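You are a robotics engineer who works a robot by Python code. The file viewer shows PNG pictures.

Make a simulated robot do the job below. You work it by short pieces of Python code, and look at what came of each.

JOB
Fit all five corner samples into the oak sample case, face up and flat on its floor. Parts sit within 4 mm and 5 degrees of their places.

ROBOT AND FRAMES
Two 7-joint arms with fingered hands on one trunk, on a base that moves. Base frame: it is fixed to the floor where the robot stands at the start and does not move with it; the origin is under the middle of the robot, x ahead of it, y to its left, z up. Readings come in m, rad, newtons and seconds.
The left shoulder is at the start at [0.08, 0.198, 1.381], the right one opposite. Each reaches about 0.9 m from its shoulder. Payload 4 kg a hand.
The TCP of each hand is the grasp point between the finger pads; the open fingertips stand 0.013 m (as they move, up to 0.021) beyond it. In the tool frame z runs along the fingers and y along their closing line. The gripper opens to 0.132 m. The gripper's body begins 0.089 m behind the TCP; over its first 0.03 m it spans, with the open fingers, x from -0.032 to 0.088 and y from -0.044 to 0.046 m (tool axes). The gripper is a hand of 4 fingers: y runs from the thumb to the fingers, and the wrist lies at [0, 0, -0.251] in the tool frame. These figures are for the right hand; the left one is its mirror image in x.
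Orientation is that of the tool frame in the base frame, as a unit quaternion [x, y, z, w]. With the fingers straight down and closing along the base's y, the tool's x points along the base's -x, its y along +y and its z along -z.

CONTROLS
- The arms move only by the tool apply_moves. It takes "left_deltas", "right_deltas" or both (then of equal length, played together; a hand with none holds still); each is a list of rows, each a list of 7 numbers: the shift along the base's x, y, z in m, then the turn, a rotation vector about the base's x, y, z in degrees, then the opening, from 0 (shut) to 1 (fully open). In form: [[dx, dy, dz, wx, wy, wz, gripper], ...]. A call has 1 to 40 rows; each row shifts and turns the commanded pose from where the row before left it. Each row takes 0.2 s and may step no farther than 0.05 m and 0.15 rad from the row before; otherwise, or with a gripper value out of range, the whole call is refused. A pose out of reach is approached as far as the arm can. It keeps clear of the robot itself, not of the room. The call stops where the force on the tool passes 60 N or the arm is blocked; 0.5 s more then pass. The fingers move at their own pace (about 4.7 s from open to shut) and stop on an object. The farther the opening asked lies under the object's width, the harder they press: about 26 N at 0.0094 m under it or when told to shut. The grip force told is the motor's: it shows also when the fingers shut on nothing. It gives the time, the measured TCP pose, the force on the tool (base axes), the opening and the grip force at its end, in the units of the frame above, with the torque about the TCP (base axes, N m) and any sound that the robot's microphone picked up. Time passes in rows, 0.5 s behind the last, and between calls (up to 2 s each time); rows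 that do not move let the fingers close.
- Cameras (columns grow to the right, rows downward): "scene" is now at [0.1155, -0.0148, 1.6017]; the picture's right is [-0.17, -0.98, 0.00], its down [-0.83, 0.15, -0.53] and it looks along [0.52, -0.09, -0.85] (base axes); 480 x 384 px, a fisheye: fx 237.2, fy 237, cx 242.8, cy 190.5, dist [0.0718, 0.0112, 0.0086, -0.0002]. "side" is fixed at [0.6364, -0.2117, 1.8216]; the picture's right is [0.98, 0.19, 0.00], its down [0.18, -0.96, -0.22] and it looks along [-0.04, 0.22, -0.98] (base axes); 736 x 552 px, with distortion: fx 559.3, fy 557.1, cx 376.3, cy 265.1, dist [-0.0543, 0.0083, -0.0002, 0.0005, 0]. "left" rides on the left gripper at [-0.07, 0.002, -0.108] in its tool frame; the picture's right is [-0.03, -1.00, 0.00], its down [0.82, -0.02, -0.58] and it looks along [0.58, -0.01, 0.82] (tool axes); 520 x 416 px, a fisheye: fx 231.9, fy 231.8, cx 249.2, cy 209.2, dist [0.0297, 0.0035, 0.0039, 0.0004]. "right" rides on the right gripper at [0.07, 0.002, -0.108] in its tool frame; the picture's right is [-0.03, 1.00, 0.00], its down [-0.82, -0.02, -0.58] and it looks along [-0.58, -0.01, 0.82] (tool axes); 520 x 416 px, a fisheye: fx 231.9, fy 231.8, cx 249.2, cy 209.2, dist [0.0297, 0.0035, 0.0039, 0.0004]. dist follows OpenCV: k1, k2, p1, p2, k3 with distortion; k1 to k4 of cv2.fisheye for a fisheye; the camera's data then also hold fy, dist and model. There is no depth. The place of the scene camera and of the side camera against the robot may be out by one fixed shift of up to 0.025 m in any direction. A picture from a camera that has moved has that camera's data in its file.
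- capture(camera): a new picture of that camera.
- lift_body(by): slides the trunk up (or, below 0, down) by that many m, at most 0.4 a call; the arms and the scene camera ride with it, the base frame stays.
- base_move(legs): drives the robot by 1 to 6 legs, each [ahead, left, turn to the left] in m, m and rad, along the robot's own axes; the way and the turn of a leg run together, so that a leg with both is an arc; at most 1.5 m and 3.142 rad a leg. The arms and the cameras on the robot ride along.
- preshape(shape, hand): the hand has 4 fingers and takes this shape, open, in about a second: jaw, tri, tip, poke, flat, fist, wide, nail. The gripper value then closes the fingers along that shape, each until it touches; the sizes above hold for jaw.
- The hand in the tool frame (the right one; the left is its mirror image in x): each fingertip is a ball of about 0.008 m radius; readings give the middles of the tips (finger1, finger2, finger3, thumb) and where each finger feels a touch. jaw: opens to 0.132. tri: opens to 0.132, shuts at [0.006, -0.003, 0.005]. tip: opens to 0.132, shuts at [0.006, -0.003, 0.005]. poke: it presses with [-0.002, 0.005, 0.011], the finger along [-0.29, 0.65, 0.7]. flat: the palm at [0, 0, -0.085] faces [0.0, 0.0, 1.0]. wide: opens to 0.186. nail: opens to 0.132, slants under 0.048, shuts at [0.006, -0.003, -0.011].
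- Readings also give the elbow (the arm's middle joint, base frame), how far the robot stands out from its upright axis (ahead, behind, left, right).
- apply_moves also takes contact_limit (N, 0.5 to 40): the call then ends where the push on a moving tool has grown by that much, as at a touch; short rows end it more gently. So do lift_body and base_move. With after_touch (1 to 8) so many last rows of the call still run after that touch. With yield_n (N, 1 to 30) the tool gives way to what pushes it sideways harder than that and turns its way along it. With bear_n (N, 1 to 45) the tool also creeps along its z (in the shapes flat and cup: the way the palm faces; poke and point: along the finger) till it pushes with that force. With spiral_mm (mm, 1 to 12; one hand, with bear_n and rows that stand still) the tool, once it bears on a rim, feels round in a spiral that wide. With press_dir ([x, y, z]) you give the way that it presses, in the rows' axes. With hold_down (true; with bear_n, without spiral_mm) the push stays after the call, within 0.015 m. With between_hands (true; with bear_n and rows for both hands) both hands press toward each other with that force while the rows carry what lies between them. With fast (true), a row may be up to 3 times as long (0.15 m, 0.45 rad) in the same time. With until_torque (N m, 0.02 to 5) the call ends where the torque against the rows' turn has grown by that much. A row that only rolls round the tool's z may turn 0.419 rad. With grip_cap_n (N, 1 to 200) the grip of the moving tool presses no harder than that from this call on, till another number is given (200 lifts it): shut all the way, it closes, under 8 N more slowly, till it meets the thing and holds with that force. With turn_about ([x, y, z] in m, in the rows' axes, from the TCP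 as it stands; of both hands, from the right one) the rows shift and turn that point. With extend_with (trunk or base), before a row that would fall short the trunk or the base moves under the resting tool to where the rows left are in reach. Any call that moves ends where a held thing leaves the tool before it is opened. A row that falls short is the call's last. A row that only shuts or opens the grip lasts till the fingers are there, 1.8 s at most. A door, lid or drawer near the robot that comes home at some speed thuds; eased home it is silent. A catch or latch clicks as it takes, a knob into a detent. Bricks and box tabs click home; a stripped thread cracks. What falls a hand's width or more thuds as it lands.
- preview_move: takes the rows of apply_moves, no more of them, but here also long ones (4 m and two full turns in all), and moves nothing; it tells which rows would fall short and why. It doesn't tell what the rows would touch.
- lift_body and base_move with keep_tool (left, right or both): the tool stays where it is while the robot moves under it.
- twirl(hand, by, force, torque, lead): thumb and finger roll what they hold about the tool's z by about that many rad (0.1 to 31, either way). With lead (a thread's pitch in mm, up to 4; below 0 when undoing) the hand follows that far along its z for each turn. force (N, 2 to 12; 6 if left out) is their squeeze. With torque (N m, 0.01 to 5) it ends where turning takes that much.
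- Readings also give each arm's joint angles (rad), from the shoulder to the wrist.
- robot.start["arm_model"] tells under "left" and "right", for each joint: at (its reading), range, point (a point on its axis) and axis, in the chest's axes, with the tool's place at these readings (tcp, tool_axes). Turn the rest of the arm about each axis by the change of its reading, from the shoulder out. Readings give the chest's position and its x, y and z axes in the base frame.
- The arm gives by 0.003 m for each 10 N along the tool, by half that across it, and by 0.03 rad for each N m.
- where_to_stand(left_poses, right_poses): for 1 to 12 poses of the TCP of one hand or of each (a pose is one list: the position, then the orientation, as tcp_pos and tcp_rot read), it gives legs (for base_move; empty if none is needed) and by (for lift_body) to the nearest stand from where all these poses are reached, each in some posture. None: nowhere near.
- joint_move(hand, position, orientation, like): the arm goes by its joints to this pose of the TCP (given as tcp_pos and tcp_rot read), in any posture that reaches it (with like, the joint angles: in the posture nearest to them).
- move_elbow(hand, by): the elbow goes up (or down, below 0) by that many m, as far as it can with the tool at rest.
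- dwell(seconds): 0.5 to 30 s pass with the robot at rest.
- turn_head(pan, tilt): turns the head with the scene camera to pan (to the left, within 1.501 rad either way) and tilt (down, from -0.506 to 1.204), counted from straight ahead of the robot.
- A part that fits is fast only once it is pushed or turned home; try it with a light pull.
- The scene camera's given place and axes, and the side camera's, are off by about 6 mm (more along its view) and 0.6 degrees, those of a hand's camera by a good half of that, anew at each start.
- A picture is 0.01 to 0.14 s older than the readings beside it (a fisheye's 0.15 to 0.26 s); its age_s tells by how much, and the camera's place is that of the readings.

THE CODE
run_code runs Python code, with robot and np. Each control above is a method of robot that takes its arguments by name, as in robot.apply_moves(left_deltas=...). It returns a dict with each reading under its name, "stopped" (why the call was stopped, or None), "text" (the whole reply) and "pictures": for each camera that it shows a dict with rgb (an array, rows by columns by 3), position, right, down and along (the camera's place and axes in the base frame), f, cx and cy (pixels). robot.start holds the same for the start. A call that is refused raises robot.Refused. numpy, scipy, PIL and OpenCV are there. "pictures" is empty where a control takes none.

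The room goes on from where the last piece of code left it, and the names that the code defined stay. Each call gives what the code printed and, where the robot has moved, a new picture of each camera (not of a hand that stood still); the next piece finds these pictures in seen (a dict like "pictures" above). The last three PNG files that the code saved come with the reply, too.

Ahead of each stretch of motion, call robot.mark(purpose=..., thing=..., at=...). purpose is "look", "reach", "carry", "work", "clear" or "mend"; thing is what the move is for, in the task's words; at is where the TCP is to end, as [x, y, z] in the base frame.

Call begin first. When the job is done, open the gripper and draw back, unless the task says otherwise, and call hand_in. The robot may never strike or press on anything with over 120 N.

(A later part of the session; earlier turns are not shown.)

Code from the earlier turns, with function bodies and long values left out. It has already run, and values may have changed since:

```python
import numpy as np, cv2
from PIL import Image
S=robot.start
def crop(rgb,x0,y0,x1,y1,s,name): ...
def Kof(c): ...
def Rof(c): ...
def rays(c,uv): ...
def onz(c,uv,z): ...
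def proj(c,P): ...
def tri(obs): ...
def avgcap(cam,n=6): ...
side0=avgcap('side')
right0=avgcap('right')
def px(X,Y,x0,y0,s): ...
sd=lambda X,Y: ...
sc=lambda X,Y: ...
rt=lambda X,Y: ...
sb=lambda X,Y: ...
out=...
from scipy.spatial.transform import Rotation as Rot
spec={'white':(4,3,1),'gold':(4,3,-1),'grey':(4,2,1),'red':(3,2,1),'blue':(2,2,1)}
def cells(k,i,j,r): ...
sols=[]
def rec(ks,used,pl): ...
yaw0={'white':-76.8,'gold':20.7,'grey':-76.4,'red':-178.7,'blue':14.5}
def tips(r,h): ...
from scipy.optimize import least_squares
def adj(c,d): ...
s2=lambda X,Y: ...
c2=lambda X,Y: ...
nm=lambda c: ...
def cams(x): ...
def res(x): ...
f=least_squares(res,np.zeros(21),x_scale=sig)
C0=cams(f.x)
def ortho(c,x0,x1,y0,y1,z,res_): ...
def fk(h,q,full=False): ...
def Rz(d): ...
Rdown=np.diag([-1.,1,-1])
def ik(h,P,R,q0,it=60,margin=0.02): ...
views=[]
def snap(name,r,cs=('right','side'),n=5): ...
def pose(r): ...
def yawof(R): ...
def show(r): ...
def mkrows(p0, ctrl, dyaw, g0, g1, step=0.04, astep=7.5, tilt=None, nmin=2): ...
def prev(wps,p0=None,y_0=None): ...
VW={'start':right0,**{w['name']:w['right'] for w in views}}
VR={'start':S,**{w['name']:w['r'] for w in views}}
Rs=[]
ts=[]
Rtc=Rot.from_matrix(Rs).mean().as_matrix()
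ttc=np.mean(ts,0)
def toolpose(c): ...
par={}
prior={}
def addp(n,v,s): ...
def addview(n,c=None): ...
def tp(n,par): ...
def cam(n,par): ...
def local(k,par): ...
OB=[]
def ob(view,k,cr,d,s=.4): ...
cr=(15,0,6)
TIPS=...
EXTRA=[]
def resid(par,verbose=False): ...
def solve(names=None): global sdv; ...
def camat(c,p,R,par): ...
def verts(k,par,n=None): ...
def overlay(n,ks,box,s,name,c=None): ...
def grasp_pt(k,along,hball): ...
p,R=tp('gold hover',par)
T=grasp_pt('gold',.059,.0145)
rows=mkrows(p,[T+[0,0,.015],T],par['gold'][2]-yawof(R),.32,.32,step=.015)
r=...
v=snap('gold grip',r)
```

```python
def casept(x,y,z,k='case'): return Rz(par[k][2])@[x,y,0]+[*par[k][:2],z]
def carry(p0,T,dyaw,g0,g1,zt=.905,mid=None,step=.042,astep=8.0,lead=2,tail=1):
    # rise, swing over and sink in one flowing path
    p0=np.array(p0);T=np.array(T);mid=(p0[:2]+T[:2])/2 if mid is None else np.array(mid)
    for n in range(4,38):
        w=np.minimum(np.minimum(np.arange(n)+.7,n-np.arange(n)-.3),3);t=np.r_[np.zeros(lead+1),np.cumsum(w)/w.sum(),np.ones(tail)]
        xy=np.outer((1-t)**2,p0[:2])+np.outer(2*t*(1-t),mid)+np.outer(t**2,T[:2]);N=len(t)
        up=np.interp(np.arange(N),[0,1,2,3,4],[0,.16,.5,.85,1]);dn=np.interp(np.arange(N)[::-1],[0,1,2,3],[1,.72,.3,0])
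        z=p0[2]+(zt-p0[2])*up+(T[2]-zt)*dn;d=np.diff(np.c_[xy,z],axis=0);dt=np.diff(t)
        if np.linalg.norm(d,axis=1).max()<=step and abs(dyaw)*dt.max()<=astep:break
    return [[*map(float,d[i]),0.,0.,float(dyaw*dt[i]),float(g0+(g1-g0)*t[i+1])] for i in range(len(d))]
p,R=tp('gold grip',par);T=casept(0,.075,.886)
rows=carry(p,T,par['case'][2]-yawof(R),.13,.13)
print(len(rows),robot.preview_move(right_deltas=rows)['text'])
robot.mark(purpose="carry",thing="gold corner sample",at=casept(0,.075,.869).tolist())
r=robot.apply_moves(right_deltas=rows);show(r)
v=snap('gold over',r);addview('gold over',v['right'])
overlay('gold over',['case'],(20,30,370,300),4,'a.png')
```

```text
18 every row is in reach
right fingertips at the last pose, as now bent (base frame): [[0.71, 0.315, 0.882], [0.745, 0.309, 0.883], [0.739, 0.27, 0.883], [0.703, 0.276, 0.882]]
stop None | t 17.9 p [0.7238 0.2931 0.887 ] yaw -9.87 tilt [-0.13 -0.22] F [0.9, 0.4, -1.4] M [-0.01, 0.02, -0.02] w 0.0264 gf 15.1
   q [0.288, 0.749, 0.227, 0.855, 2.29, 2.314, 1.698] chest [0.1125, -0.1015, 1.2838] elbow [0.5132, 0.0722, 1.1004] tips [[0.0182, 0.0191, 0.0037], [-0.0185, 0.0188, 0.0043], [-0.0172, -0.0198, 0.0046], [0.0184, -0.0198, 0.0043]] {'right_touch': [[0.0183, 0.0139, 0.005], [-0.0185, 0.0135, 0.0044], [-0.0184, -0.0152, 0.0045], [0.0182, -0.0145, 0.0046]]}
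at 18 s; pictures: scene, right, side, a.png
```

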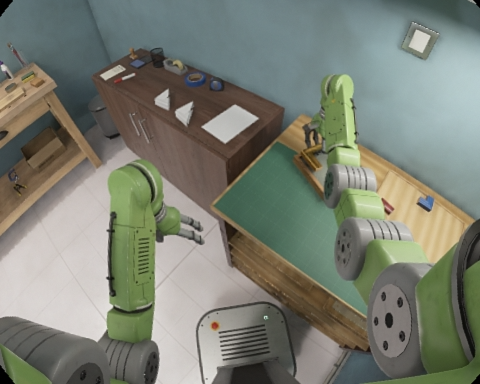

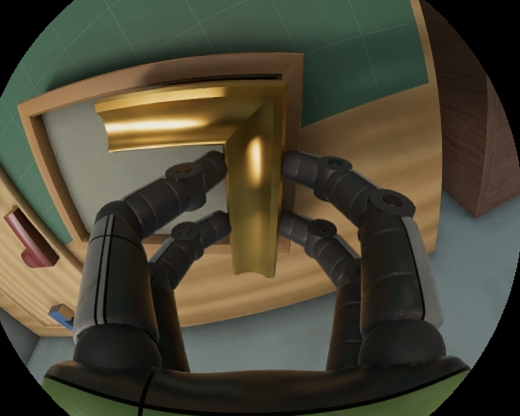

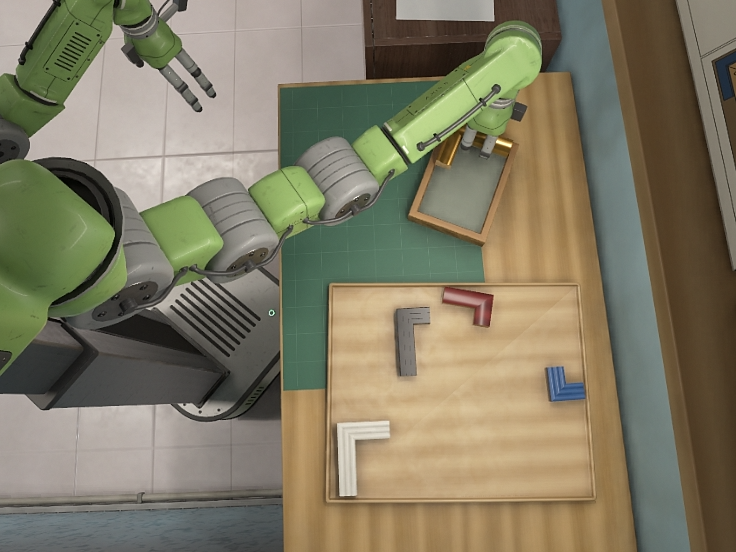

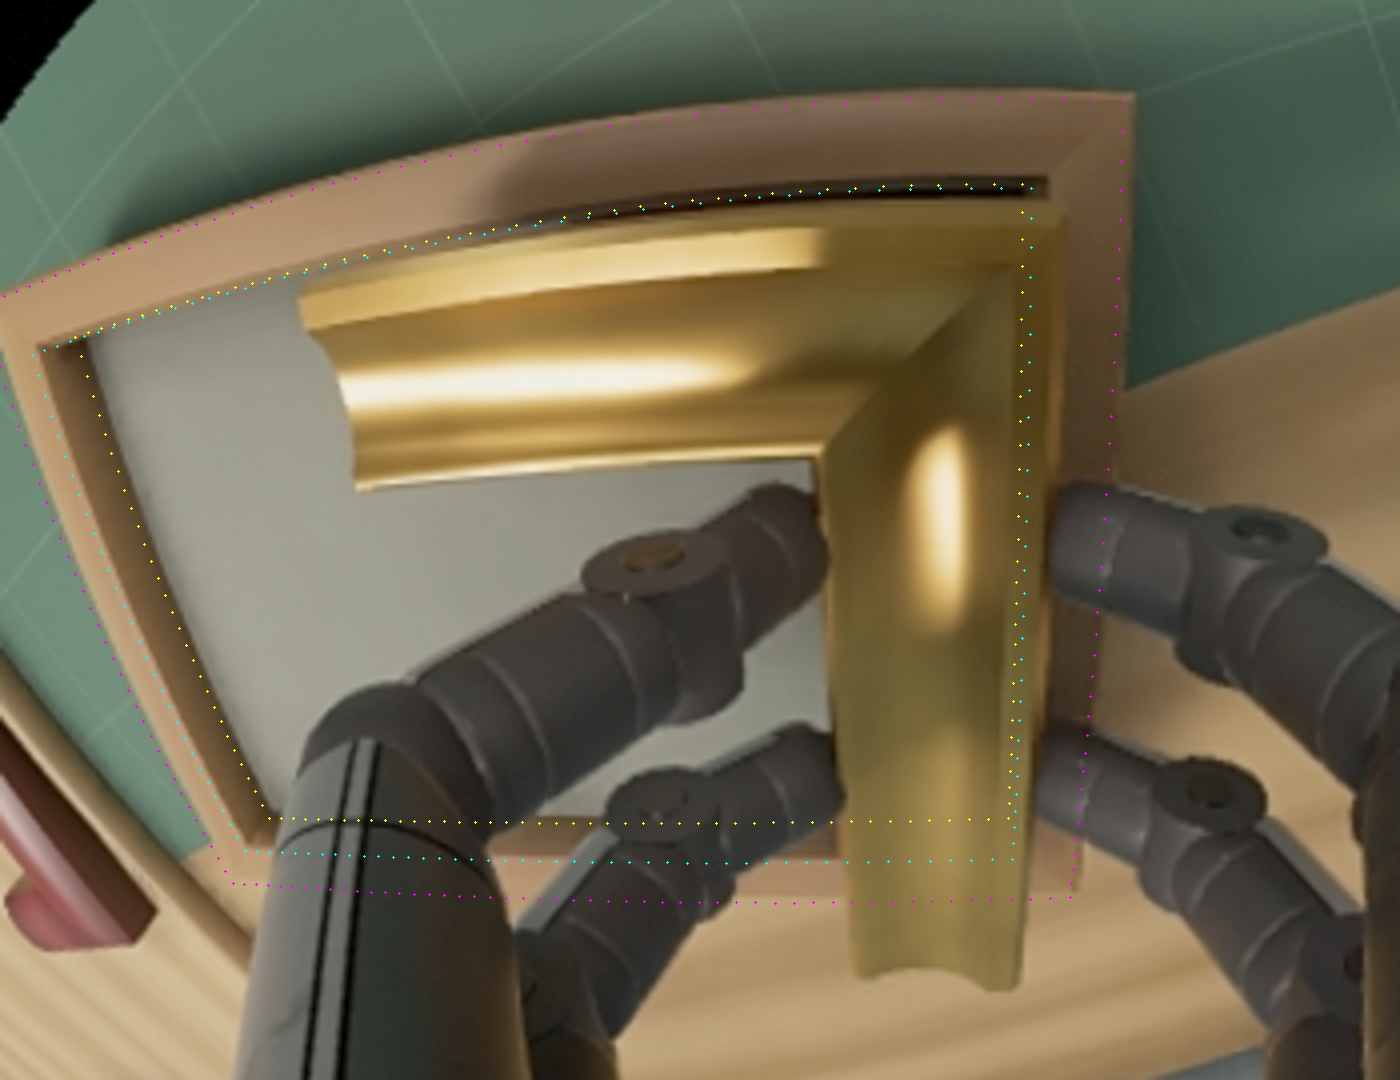

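```python
from scipy.ndimage import map_coordinates,gaussian_filter1d
FM=np.zeros((416,520),np.uint8)
cv2.fillPoly(FM,[np.array([(228,170),(222,151),(211,149),(192,160),(168,163),(160,177),(122,199),(100,205),(92,225),(80,280),(75,330),(70,365),(160,365),(188,372),(176,290),(202,262),(206,249),(232,234),(230,212),(217,209),(192,220),(172,224),(169,237),(151,257),(145,238),(183,212),(206,206),(208,191)])],1)
cv2.fillPoly(FM,[np.array([(281,160),(287,149),(322,156),(352,160),(353,168),(385,188),(412,196),(417,215),(432,250),(443,320),(443,365),(332,372),(342,285),(322,256),(304,246),(279,230),(279,212),(292,209),(335,222),(338,236),(360,258),(368,222),(330,202),(313,195),(311,183),(284,177)])],1)
FM[360:]=1;yy,xx=np.mgrid[:416,:520];FM[np.hypot(xx-249,yy-209)>268]=1
FM=cv2.dilate(FM,np.ones((9,9),np.uint8))
ED={}
def silhouette(c,Vv):
    m=np.zeros(c['rgb'].shape[:2],np.uint8)
    for fc in [list(range(6))]+[[i,(i+1)%6,(i+1)%6+6,i+6] for i in range(6)]:
        q=np.vstack([np.linspace(Vv[a],Vv[b],8) for a,b in zip(fc,fc[1:]+fc[:1])]);cv2.fillPoly(m,[np.round(proj(c,q)).astype(np.int32)],1)
    return m
def findedges(n,k,edges,occ=(),w=2.0,mask=None,s=.7,dil=7):
    c=cam(n,par);Vv=verts(k,par,n);m=(FM if mask is None else mask).copy();img=c['rgb'].astype(float);L=[]
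    for o in occ: m|=cv2.dilate(silhouette(c,verts(o,par,n)),np.ones((dil,dil),np.uint8))
    for a,b in edges:
        ln=np.linalg.norm(np.diff(proj(c,Vv[[a,b]]),axis=0));N=max(2,int(ln/6))
        for t in np.linspace(3/ln,1-3/ln,N):
            q=proj(c,[Vv[a]*(1-t)+Vv[b]*t,Vv[a]*(.99-t)+Vv[b]*(t+.01)]);u=q[0];d=q[1]-q[0];d/=np.linalg.norm(d);nn=np.array([-d[1],d[0]])
            if not(5<u[0]<m.shape[1]-5 and 5<u[1]<m.shape[0]-5) or m[int(u[1]+.5),int(u[0]+.5)]:continue
            ss=np.arange(-w-2,w+2.01,.1);G=u+ss[:,None,None]*nn+np.arange(-2,3)[None,:,None]*d
            pr=np.stack([map_coordinates(img[...,ch],[G[...,1],G[...,0]],order=1).mean(1) for ch in range(3)],1)
            g=np.linalg.norm(gaussian_filter1d(pr,6,axis=0,order=1),axis=1)[20:-20]*10;i=g.argmax()
            if 0<i<len(g)-1 and g[i]>7: L.append([a,b,t,*(u+nn*ss[20+i]),*nn,s])
    ED[n,k]=np.array(L).reshape(-1,8);return len(L)
def edgeres(par,verbose=False):
    r=[np.zeros(0)];cc={}
    for (n,k),L in ED.items():
        if not len(L):continue
        if n not in cc: cc[n]=cam(n,par)
        Vv=verts(k,par,n);P=Vv[L[:,0].astype(int)]*(1-L[:,2:3])+Vv[L[:,1].astype(int)]*L[:,2:3]
        e=((proj(cc[n],P)-L[:,3:5])*L[:,5:7]).sum(1);r.append(e/L[:,7])
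        if verbose==n: print(n,k,{(int(a),int(b)):(int(mm.sum()),round(float(np.median(e[mm])),2),round(float(e[mm].std()),2)) for a,b in np.unique(L[:,:2],axis=0) for mm in [(L[:,0]==a)&(L[:,1]==b)]})
    return np.concatenate(r)
EXTRA[:]=[edgeres]
LE=[(i,(i+1)%6) for i in range(6)];CI=[(0,1),(1,2),(2,3),(3,0)];CO=[(4,5),(5,6),(6,7),(7,4)]
addp('gold@hand',[.059,.014,.0195,0,0,0],[.003,.0005,.003,1,.7,.7])
ob('gold over','gold@hand',(20,30,4),{0:(1066,208),1:(1021,990),2:(858,977),3:(815,459),4:(357,492),5:(298,292)},.6)
ob('gold over','case',(20,30,4),{3:(1048,177),7:(1136,93),0:(36,346),8:(87,339),1:(249,848),6:(1080,893)},.6)
ob('gold grip','gold@hand',(70,30,4),{0:(868,208),1:(821,988),2:(658,976),3:(617,459),4:(160,490),5:(101,287)},.6)
solve(['gold@hand','vgold over','vgold grip','case'])
print(findedges('gold over','gold@hand',[(0,1),(2,3),(3,4),(5,0)]),findedges('gold over','case',CI+CO+[(8,9),(9,10)],occ=['gold@hand']))
Z=np.zeros((416,520),np.uint8)
print(findedges('pass','case',CI+CO+[(9,10),(10,11)],mask=Z,w=1.5),findedges('gold hover','gold',[(0,1),(2,3),(3,4),(5,0)],mask=Z,w=1.5))
print(solve());edgeres(par,'gold over');edgeres(par,'pass')
for n in ['he','fs','case','cdim','cz','cell','ztray','hgold','gold@hand','vgold over','vpass']: print(n,par[n].round(4),sdv[n].round(4))
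def incase(P,k='case'): return (P-[*par[k][:2],par['cz'][1]])@Rz(par[k][2])
print((incase(verts('gold@hand',par,'gold over'))*1000).round(1))
overlay('gold over',['case','gold@hand'],(20,30,370,300),4,'a.png')
```

```text
59 163
200 53
234.1211240130043
gold over gold@hand {(0, 1): (19, -0.01, 0.18), (2, 3): (10, 0.2, 0.73), (3, 4): (17, -0.2, 0.15), (5, 0): (13, 0.14, 0.16)}
gold over case {(0, 1): (22, -0.05, 0.08), (3, 0): (29, -0.16, 0.65), (4, 5): (24, 0.02, 0.13), (5, 6): (4, 0.41, 0.19), (6, 7): (15, 0.05, 0.38), (7, 4): (48, -0.08, 0.29), (8, 9): (20, -0.03, 0.13), (9, 10): (1, 0.19, 0.0)}
pass case {(0, 1): (22, -0.32, 0.18), (1, 2): (23, -0.38, 0.05), (2, 3): (15, 0.4, 0.24), (3, 0): (25, -0.17, 0.35), (4, 5): (26, 0.0, 0.3), (5, 6): (7, -0.18, 0.15), (6, 7): (16, -0.21, 0.16), (7, 4): (29, -0.05, 0.16), (9, 10): (22, 0.14, 0.12), (10, 11): (15, -0.18, 0.09)}
he [-0.0051 -0.0021  0.0072 -0.0016  0.0061 -0.0041] [0.0003 0.0003 0.0004 0.0013 0.0013 0.0015]
fs [-0.0043] [0.0018]
case [ 0.7123  0.2181 -9.5943] [0.0006 0.0006 0.0959]
cdim [0.124  0.184  0.0121] [0.0004 0.0006 0.0001]
cz [0.8557 0.8423 0.825  0.8552] [0.0008 0.0008 0.02   0.0008]
cell [0.0302 0.0021] [0.0001 0.0001]
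ztray [0.8273] [0.0007]
hgold [0.0205 0.0176] [0.0005 0.0005]
gold@hand [ 0.0587  0.0145  0.0185 -0.273  -0.6404  0.2797] [0.0003 0.0002 0.0009 0.1183 0.2994 0.4583]
vgold over [ 0.0002 -0.0008  0.0006 -0.0001  0.0006 -0.0009] [0.0006 0.0008 0.0006 0.0014 0.0014 0.0012]
vpass [ 0.0014  0.      0.      0.0006 -0.0003  0.0008] [0.0005 0.0005 0.0005 0.0013 0.0014 0.0011]
[[-59.5  89.8  48.4]
 [ 59.2  88.2  49.6]
 [ 58.9  60.1  46.8]
 [-31.7  61.3  45.9]
 [-32.5   0.9  45.9]
 [-60.6   1.3  48.5]
 [-59.3  89.8  28. ]
 [ 59.4  88.2  29.1]
 [ 59.1  60.1  29.2]
 [-31.5  61.3  28.3]
 [-32.3   0.9  28.3]
 [-60.4   1.3  28. ]]
at 18 s; pictures: a.png
```

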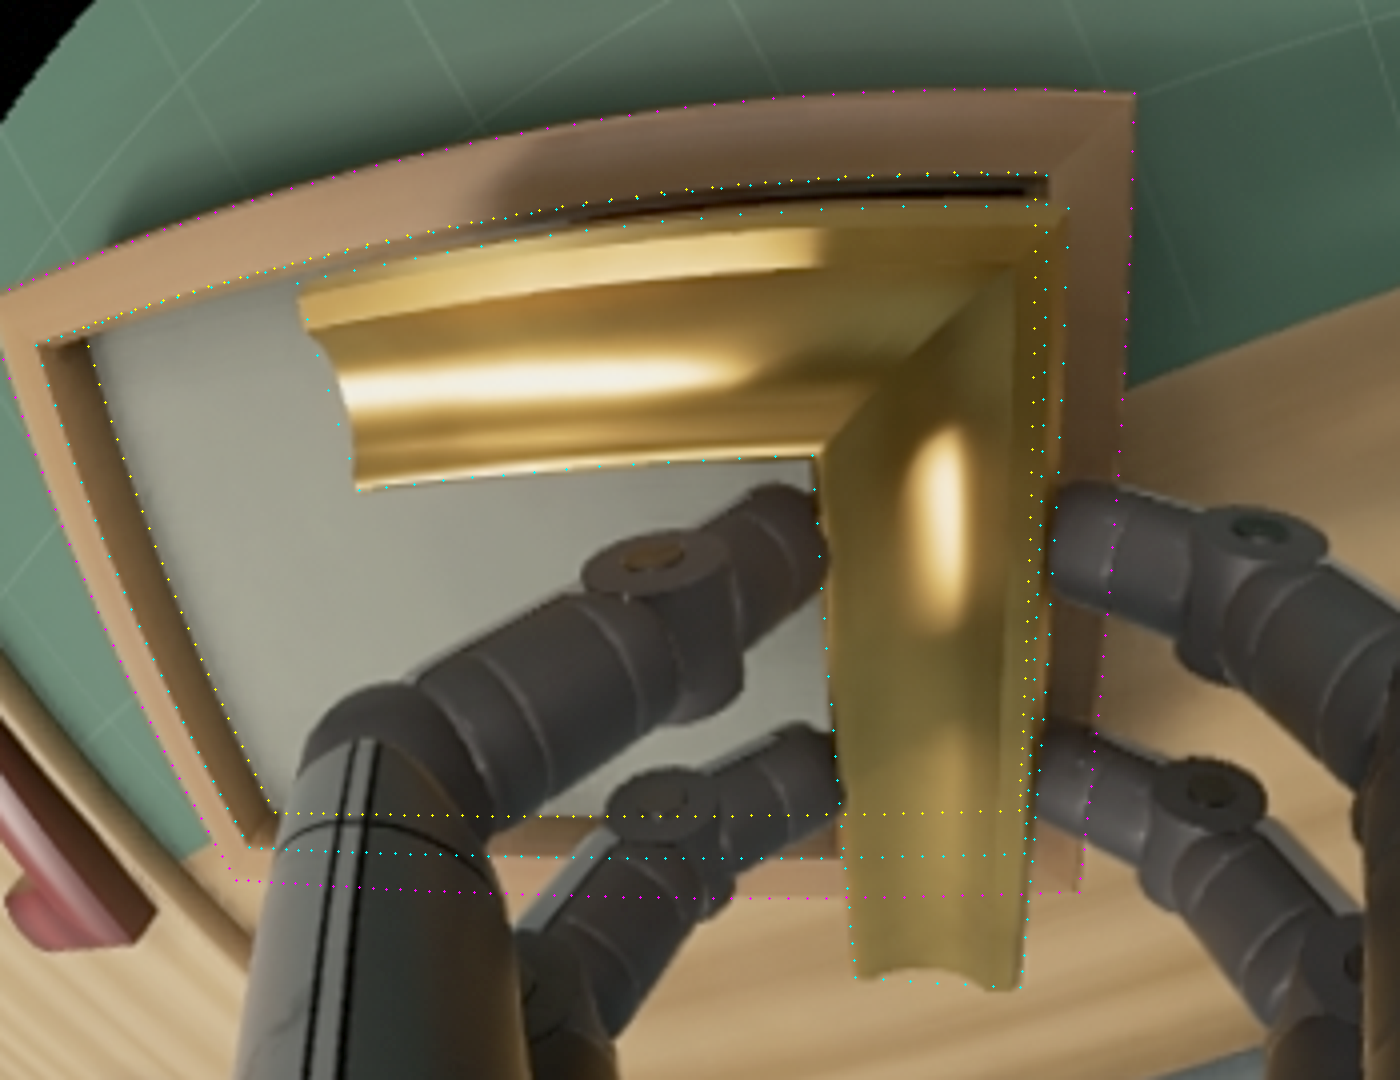

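```python
SOL=sols[1]
def correction(k,n,corner,yaw,ck='case'):
    # shift and turn of the TCP that bring the held sample's outer corner and long leg to these case values
    Vv=verts(k,par,n)[6:];p,R=tp(n,par);e=Vv[1]-Vv[0]
    dy=(par[ck][2]+yaw-np.degrees(np.arctan2(e[1],e[0]))+180)%360-180
    d=casept(*corner,0,ck)-(p+Rz(dy)@(Vv[0]-p));return d[:2],dy
def lower(d,dy,dz,g,fine=4):
    c=dz+.001*fine
    return [[float(d[0])*.6,float(d[1])*.6,c*.15,0,0,float(dy)*.6,g],[float(d[0])*.4,float(d[1])*.4,c*.2,0,0,float(dy)*.4,g]]+[[0,0,c*a,0,0,0,g] for a in(.18,.14,.12,.11,.10)]+[[0,0,-.001,0,0,0,g]]*fine
d,dy=correction('gold@hand','gold over',(-.0599,.0902),0);p,R=tp('gold over',par);dz=float(par['cz'][0]+.0128-p[2]);print(d,dy,dz)
r=robot.apply_moves(right_deltas=lower(d,dy,dz,.13),contact_limit=3);show(r)
v=snap('gold down',r);addview('gold down',v['right'])
for w_ in(4,2):
    findedges('gold down','case',CI+CO+[(8,9),(9,10)],occ=['gold@hand'],w=w_);solve(['vgold down'])
edgeres(par,'gold down');print(par['vgold down'])
print((incase(verts('gold@hand',par,'gold down'))[6:]*1000).round(1))
overlay('gold down',['case','gold@hand'],(0,30,350,300),4,'a.png')
```

```text
[-0.00022048  0.00124191] 0.7455330190869631 -0.02032539020445967
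stop None | t 20.4 p [0.7248 0.2957 0.8671] yaw -9.40 tilt [-0.12 -0.1 ] F [-0.1, -0.7, 1.8] M [0.04, 0.0, -0.01] w 0.0264 gf 15.2
   q [0.288, 0.764, 0.173, 0.84, 2.349, 2.224, 1.747] chest [0.1122, -0.1014, 1.2839] elbow [0.5119, 0.0729, 1.0921] tips [[0.0182, 0.0191, 0.0037], [-0.0185, 0.0188, 0.0043], [-0.0172, -0.0198, 0.0046], [0.0184, -0.0198, 0.0043]] {'right_touch': [[0.0182, 0.015, 0.0046], [-0.0181, 0.0143, 0.0053], [-0.0183, -0.0147, 0.0048], [0.0185, -0.0146, 0.0054]]}
gold down case {(0, 1): (24, 0.03, 0.05), (1, 2): (5, -0.04, 0.08), (3, 0): (23, -0.2, 0.46), (4, 5): (23, -0.02, 0.12), (5, 6): (8, 0.36, 0.3), (6, 7): (20, -0.11, 0.33), (7, 4): (48, 0.03, 0.33), (8, 9): (23, -0.12, 0.09), (9, 10): (3, 0.18, 0.05)}
[-0.00104857 -0.00143594 -0.00064021  0.00132501  0.00001557  0.00131368]
[[-60.   90.    7.3]
 [ 58.8  89.8   8.5]
 [ 58.7  61.7   8.5]
 [-31.9  61.8   7.5]
 [-31.9   1.4   7.4]
 [-60.1   1.5   7.1]]
at 20 s; pictures: scene, right, side, a.png
```

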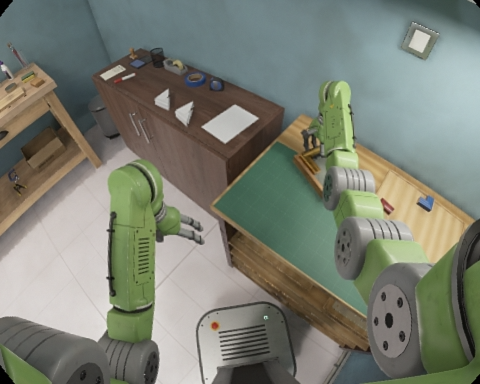

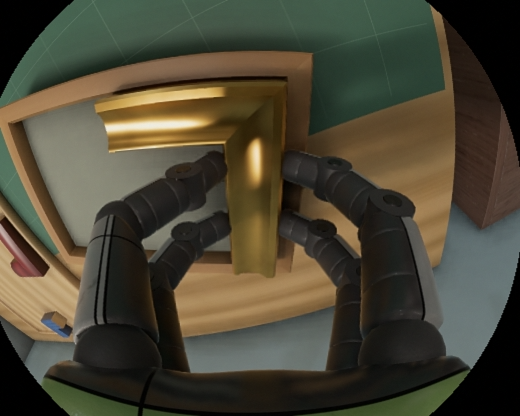

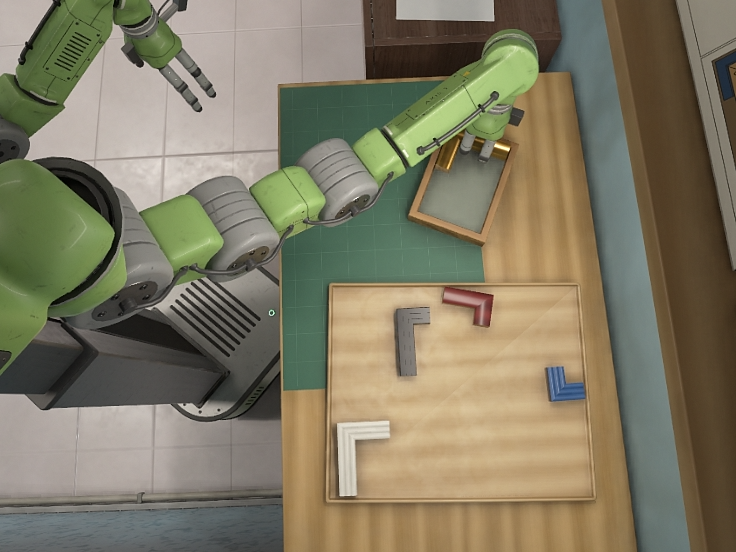

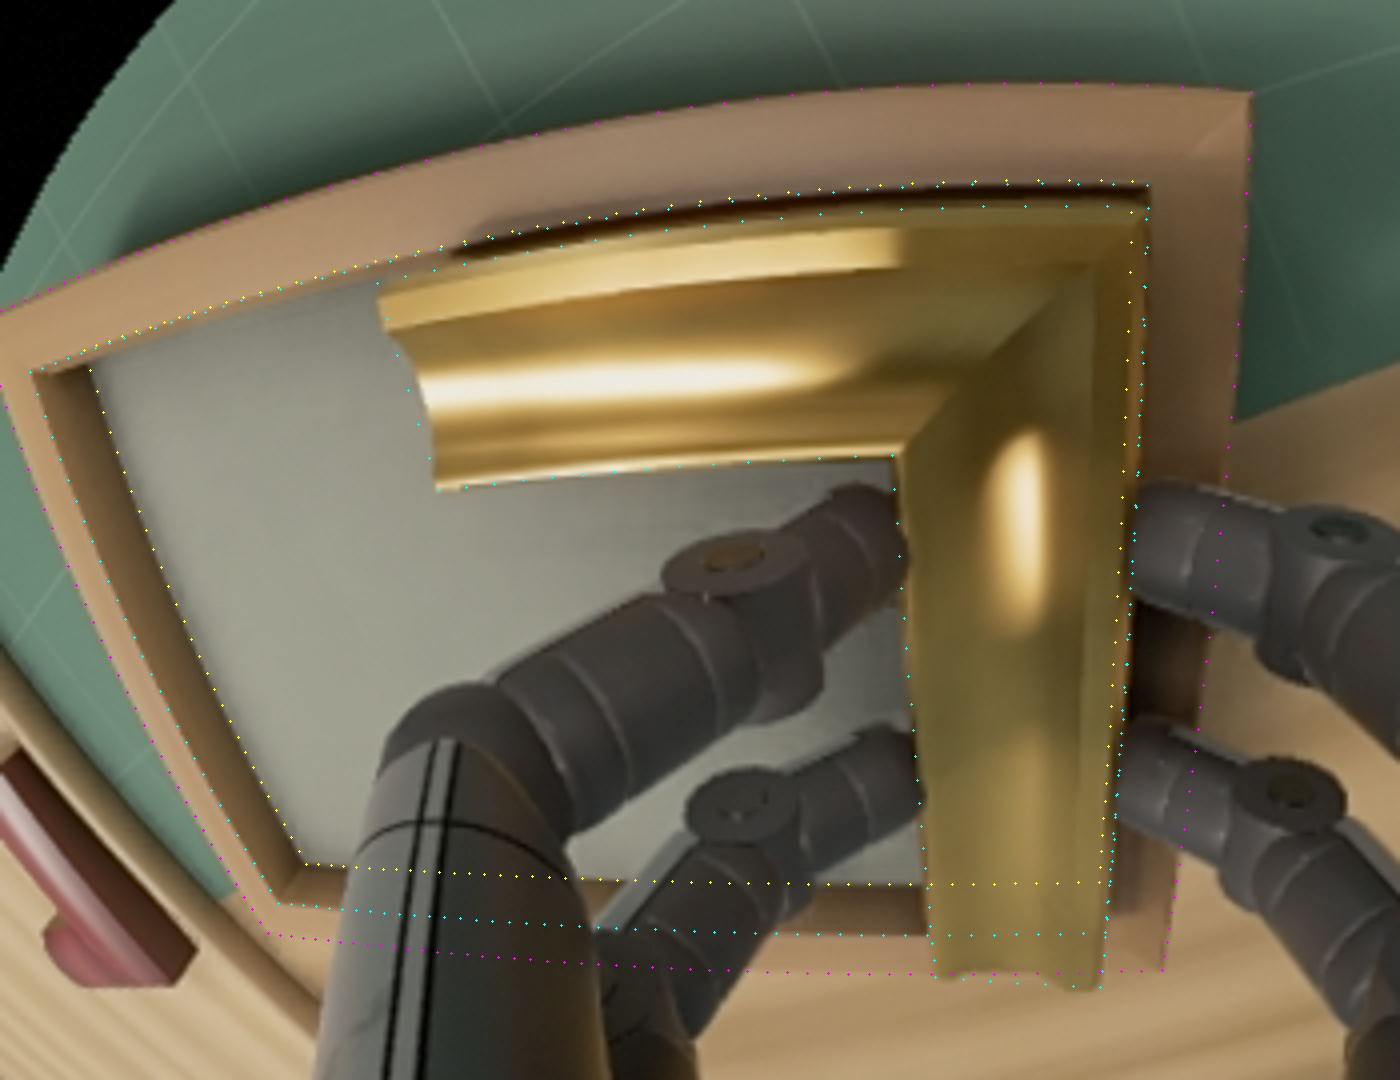

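```python
p,R=pose(r)
robot.mark(purpose="clear",thing="gold corner sample",at=(p+[0,0,.001]).tolist())
r=robot.apply_moves(right_deltas=[[0,0,.0008,0,0,0,.2],[0,0,0,0,0,0,.32]]);show(r)
v=snap('gold rel',r);addview('gold rel',v['right'])
addp('gold@in',[*casept(-.06,.09,0)[:2],par['case'][2]],[.003,.003,2])
for w_ in(4,2):
    findedges('gold rel','case',CI+CO+[(8,9)],occ=['gold@in'],w=w_);solve(['vgold rel'])
overlay('gold rel',['case','gold@in'],(0,30,350,300),4,'a.png')
```

```text
stop None | t 21.9 p [0.7245 0.296  0.867 ] yaw -9.40 tilt [-0.13 -0.22] F [-0.9, 0.4, -0.1] M [-0.03, 0.0, 0.0] w 0.0427 gf 0.1
   q [0.288, 0.764, 0.175, 0.84, 2.349, 2.225, 1.749] chest [0.1125, -0.1012, 1.2838] elbow [0.5121, 0.0739, 1.0934] tips [[0.0186, 0.0308, 0.005], [-0.0188, 0.0305, 0.0046], [-0.0184, -0.0288, 0.005], [0.0171, -0.0292, 0.0057]] {}
at 22 s; pictures: scene, right, side, a.png
```

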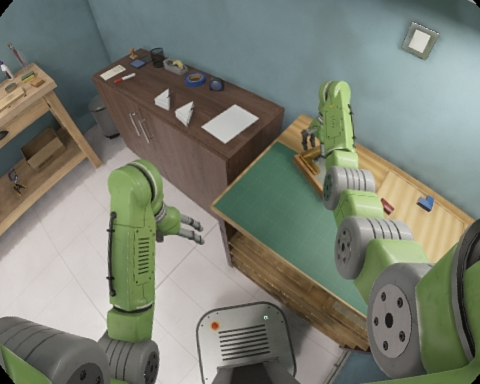

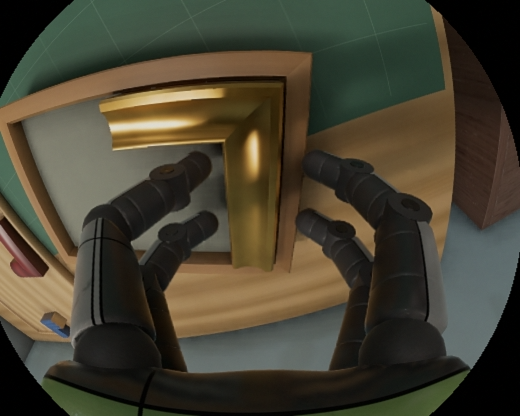

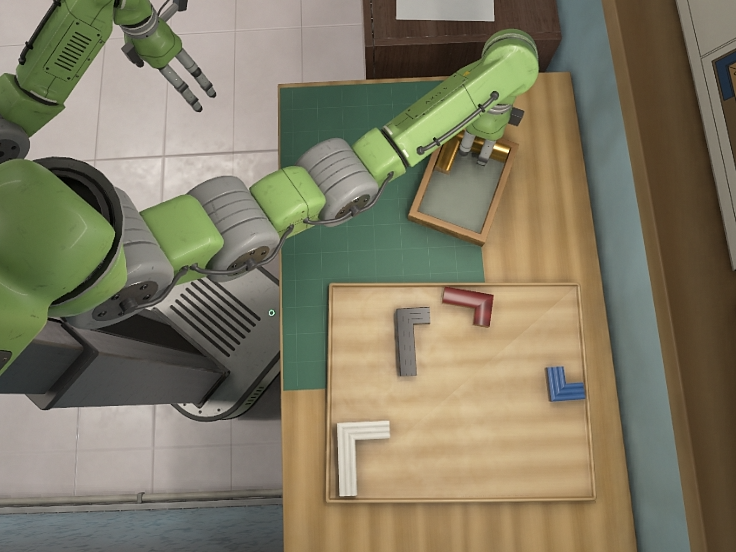

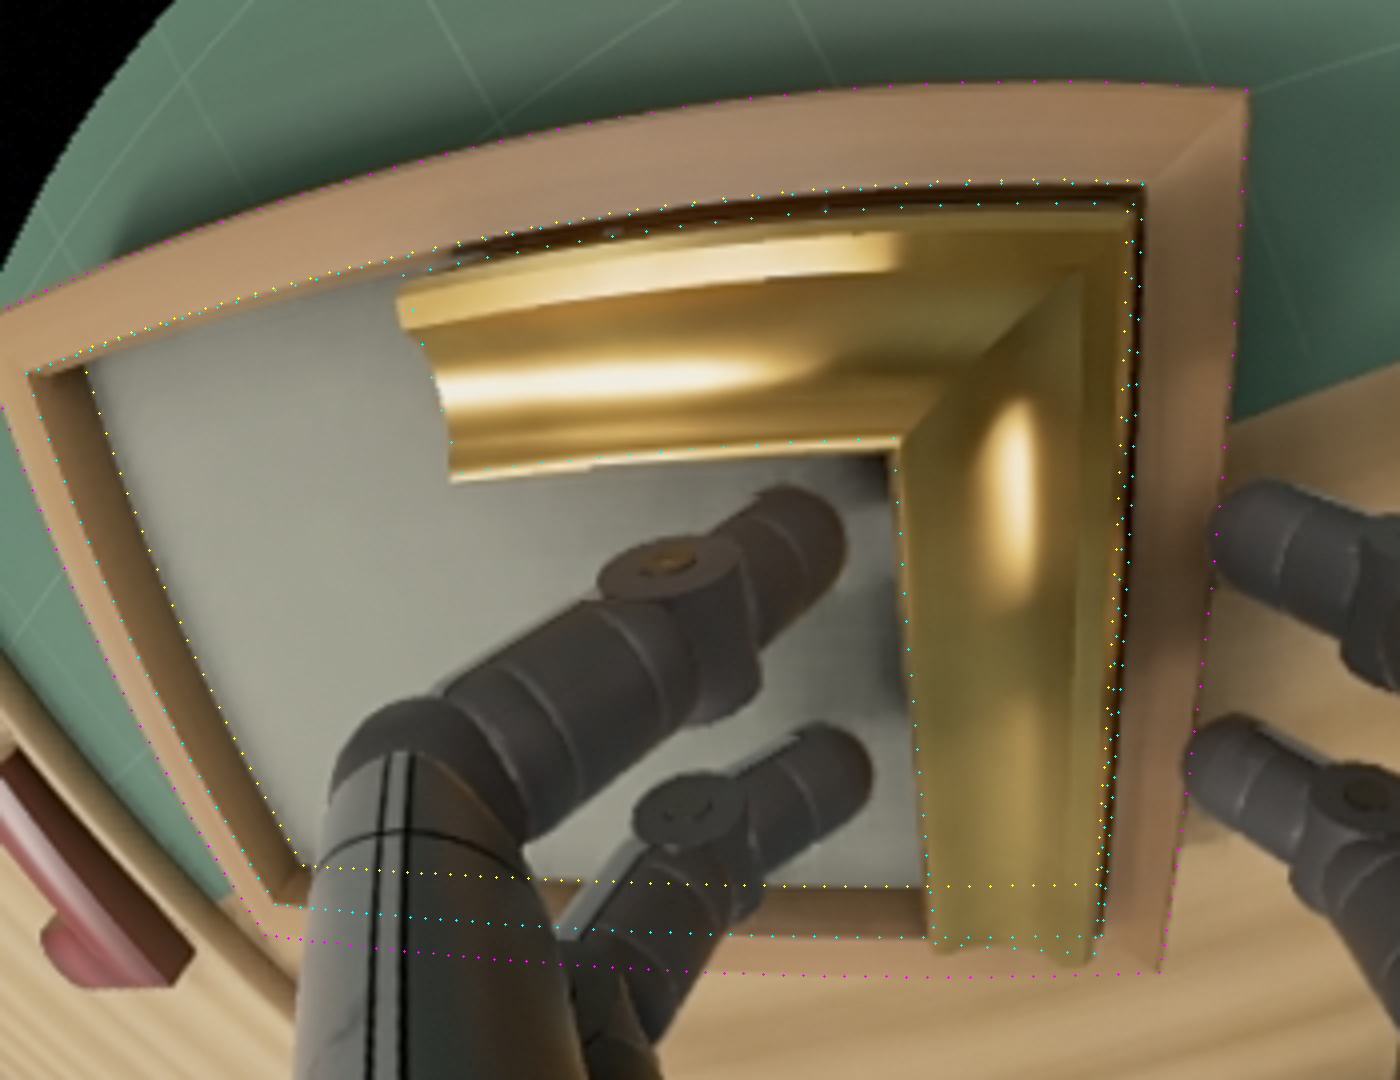

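```python
ob('gold rel','gold@in',(0,30,4),{0:(1133,213),1:(1092,963),2:(934,954),3:(891,450),4:(451,483),5:(393,289)},.6)
solve(['gold@in']);print((incase(verts('gold@in',par))[6:]*1000).round(1))
p,R=tp('gold rel',par);G=grasp_pt('white',.059,.0155);T=G+[0,0,.035]
rows=carry(p,T,par['white'][2]-yawof(R),.32,.32,zt=.91,mid=(.80,-.10))
pv=robot.preview_move(right_deltas=rows)['text'];print(len(rows),pv)
if pv.startswith('every'):
    robot.mark(purpose="reach",thing="white corner sample",at=G.tolist())
    r=robot.apply_moves(right_deltas=rows);show(r)
    v=snap('white hover',r);addview('white hover',v['right'])
    overlay('white hover',['white'],(160,40,420,270),5,'a.png')
```

```text
[[-58.7  89.3   0. ]
 [ 60.1  89.6   0. ]
 [ 60.1  61.4   0. ]
 [-30.5  61.3   0. ]
 [-30.4   0.9   0. ]
 [-58.5   0.8   0. ]]
24 every row is in reach
right fingertips at the last pose, as now bent (base frame): [[0.625, -0.29, 0.878], [0.634, -0.325, 0.878], [0.576, -0.34, 0.878], [0.567, -0.305, 0.878]]
stop None | t 27.9 p [ 0.5993 -0.3158  0.8828] yaw -75.62 tilt [-0.02  0.16] F [0.4, 0.4, 0.8] M [0.0, -0.01, -0.01] w 0.042 gf 0.1
   q [1.702, -0.513, 1.175, 1.382, 1.904, 2.801, 1.042] chest [0.1106, -0.1044, 1.2849] elbow [0.3608, -0.1536, 1.0256] tips [[0.0189, 0.029, 0.0047], [-0.0179, 0.0288, 0.0055], [-0.0184, -0.0288, 0.005], [0.0171, -0.0292, 0.0057]] {}
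at 28 s; pictures: scene, right, side, a.png
```

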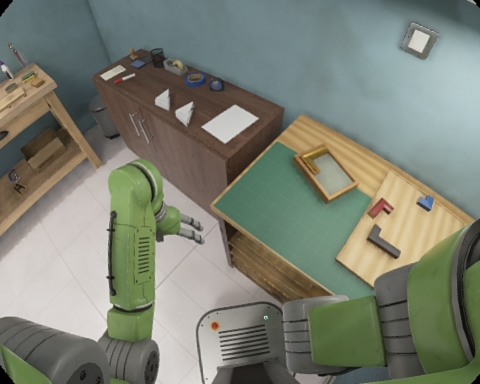

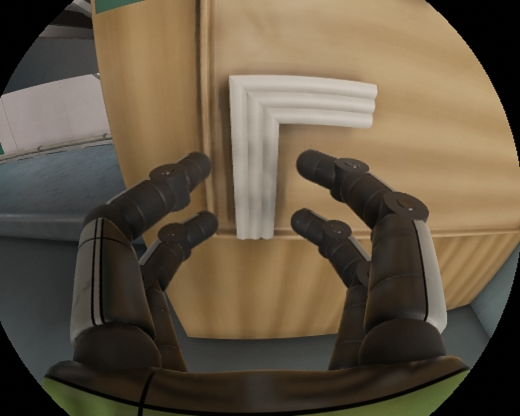

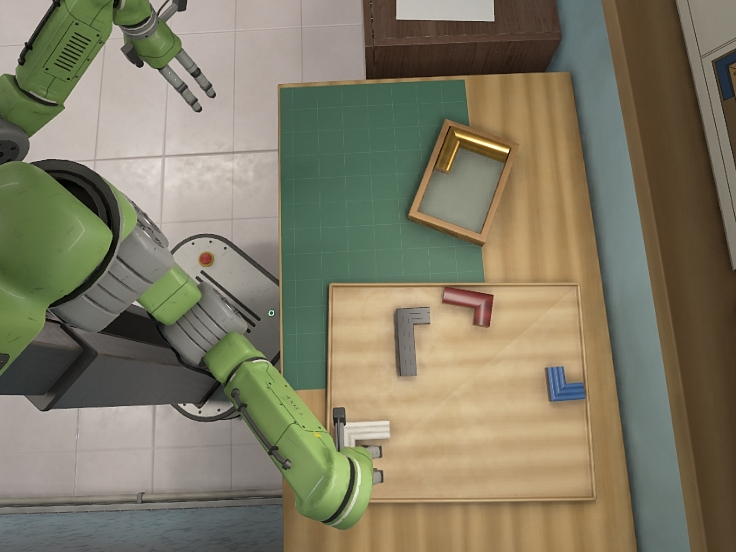

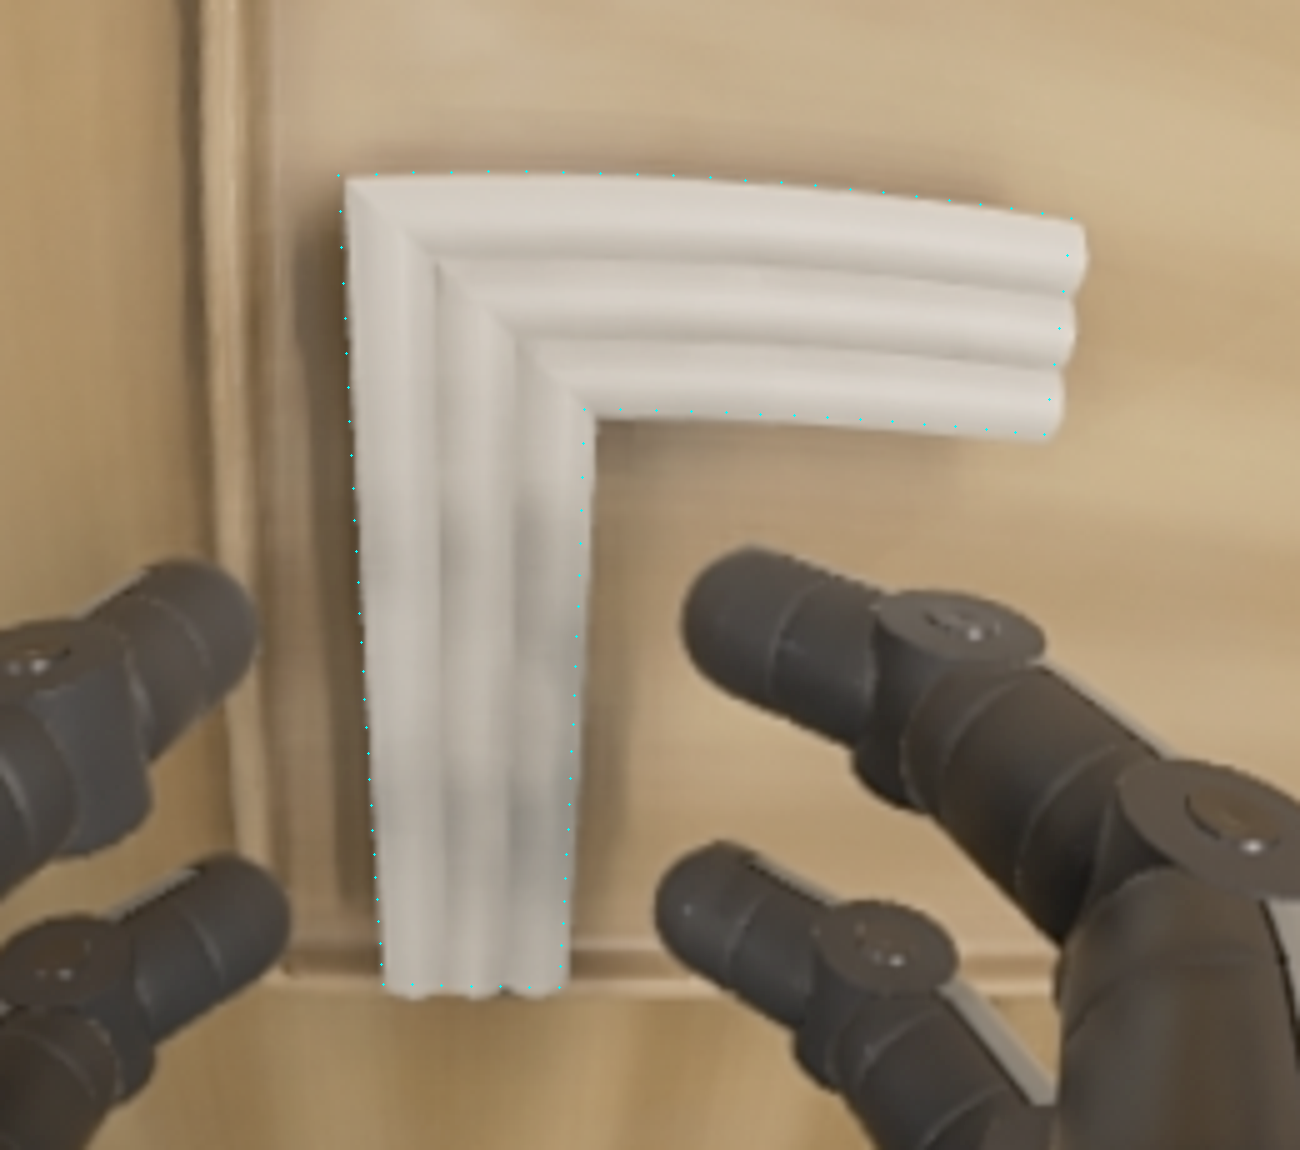

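```python
ob('white hover','white',(160,40,5),{0:(344,177),1:(385,990),2:(570,988),3:(596,418),4:(1051,439),5:(1080,221)},.5)
findedges('white hover','white',[(0,1),(2,3),(5,0)],mask=Z,w=3)
ED.pop(('gold rel','case'));findedges('gold rel','case',[(0,1),(3,0),(4,5),(7,4)],occ=['gold@in'])
print(solve())
for n in ['he','fs','case','cdim','cz','cell','ztray','hwhite','white','vwhite hover']: print(n,par[n].round(4),sdv[n].round(4))
c=cam('white hover',par);B=onz(c,[px(700,950,160,40,5)],par['ztray'][0])[0]
print([(h,((proj(c,B+[0,0,h])[0]+.5-[160,40])*5).round()) for h in(.004,.005,.006,.008)])
print((onz(c,[px(245,400,160,40,5),px(212,400,160,40,5)],par['ztray'][0]+.006)-verts('white',par)[6])@Rz(par['white'][2]))
```

```text
279.62218430714483
he [-0.0051 -0.0021  0.0072 -0.0016  0.0058 -0.0047] [0.0003 0.0002 0.0003 0.0011 0.0011 0.0012]
fs [-0.0046] [0.0016]
case [ 0.7126  0.2187 -9.6174] [0.0005 0.0004 0.0769]
cdim [0.1239 0.1841 0.012 ] [0.0003 0.0005 0.0001]
cz [0.8563 0.8431 0.825  0.8559] [0.0006 0.0006 0.02   0.0006]
cell [0.0302 0.0019] [0.0001 0.0001]
ztray [0.827] [0.0006]
hwhite [0.0193 0.0205] [0.0007 0.0007]
white [  0.5719  -0.262  -76.0406] [0.0006 0.0006 0.1273]
vwhite hover [-0.0004  0.0001 -0.0005  0.     -0.0004  0.0001] [0.0006 0.0006 0.0006 0.0015 0.0015 0.0014]
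[(0.004, array([704., 964.])), (0.005, array([705., 968.])), (0.006, array([706., 972.])), (0.008, array([708., 979.]))]
[[ 0.02874208 -0.01547016  0.006     ]
 [ 0.0284734  -0.01987798  0.006     ]]
at 28 s; pictures: none, as the robot has not moved
```

```python
def pick(k,n,G,yaw,g=.275,gc=.13):
    p,R=tp(n,par);dy=(yaw-yawof(R)+180)%360-180;print(G-p,dy)
    robot.mark(purpose="reach",thing=k+" corner sample",at=G.tolist())
    rows=mkrows(p,[G+[0,0,.02],G+[0,0,.008],G],dy,g,g,step=.012)
    r=robot.apply_moves(right_deltas=rows,contact_limit=4);show(r)
    if r['stopped'] is None:
        r=robot.apply_moves(right_deltas=[[0,0,0,0,0,0,gc]],grip_cap_n=15);show(r);print(r.get('right_mean force'))
    v=snap(k+' grip',r);addview(k+' grip',v['right']);return r
r=pick('white','white hover',grasp_pt('white',.059,.016),par['white'][2])
overlay('white grip',['white'],(170,30,450,290),4,'a.png')
```

```text
[ 0.00064379  0.00187538 -0.03408238] -0.2922085996077328
stop None | t 29.8 p [ 0.6012 -0.3138  0.8494] yaw -76.19 tilt [-0.09  0.07] F [0.3, -0.1, -0.7] M [0.02, 0.0, 0.02] w 0.0361 gf 0.1
   q [1.691, -0.478, 1.038, 1.412, 2.08, 2.599, 1.237] chest [0.1119, -0.1044, 1.2887] elbow [0.3562, -0.1467, 1.0152] tips [[0.0181, 0.0259, 0.0047], [-0.0181, 0.0262, 0.0047], [-0.0174, -0.0258, 0.0055], [0.0177, -0.0255, 0.0054]] {}
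stop None | t 31.0 p [ 0.6011 -0.3138  0.8492] yaw -76.19 tilt [-0.09  0.07] F [1.1, 0.3, -0.9] M [-0.01, -0.01, 0.0] w 0.0248 gf 14.6
   q [1.691, -0.48, 1.038, 1.412, 2.082, 2.597, 1.239] chest [0.112, -0.1045, 1.2888] elbow [0.3562, -0.1467, 1.0152] tips [[0.0181, 0.0188, 0.0051], [-0.0183, 0.0184, 0.0054], [-0.0184, -0.0197, 0.0054], [0.0181, -0.019, 0.005]] {'right_touch': [[0.018, 0.0151, 0.0052], [-0.0181, 0.0147, 0.0047], [-0.0184, -0.0137, 0.0059], [0.0181, -0.0142, 0.005]]}
[-0.16, 0.22, -0.17]
at 31 s; pictures: scene, right, side, a.png
```

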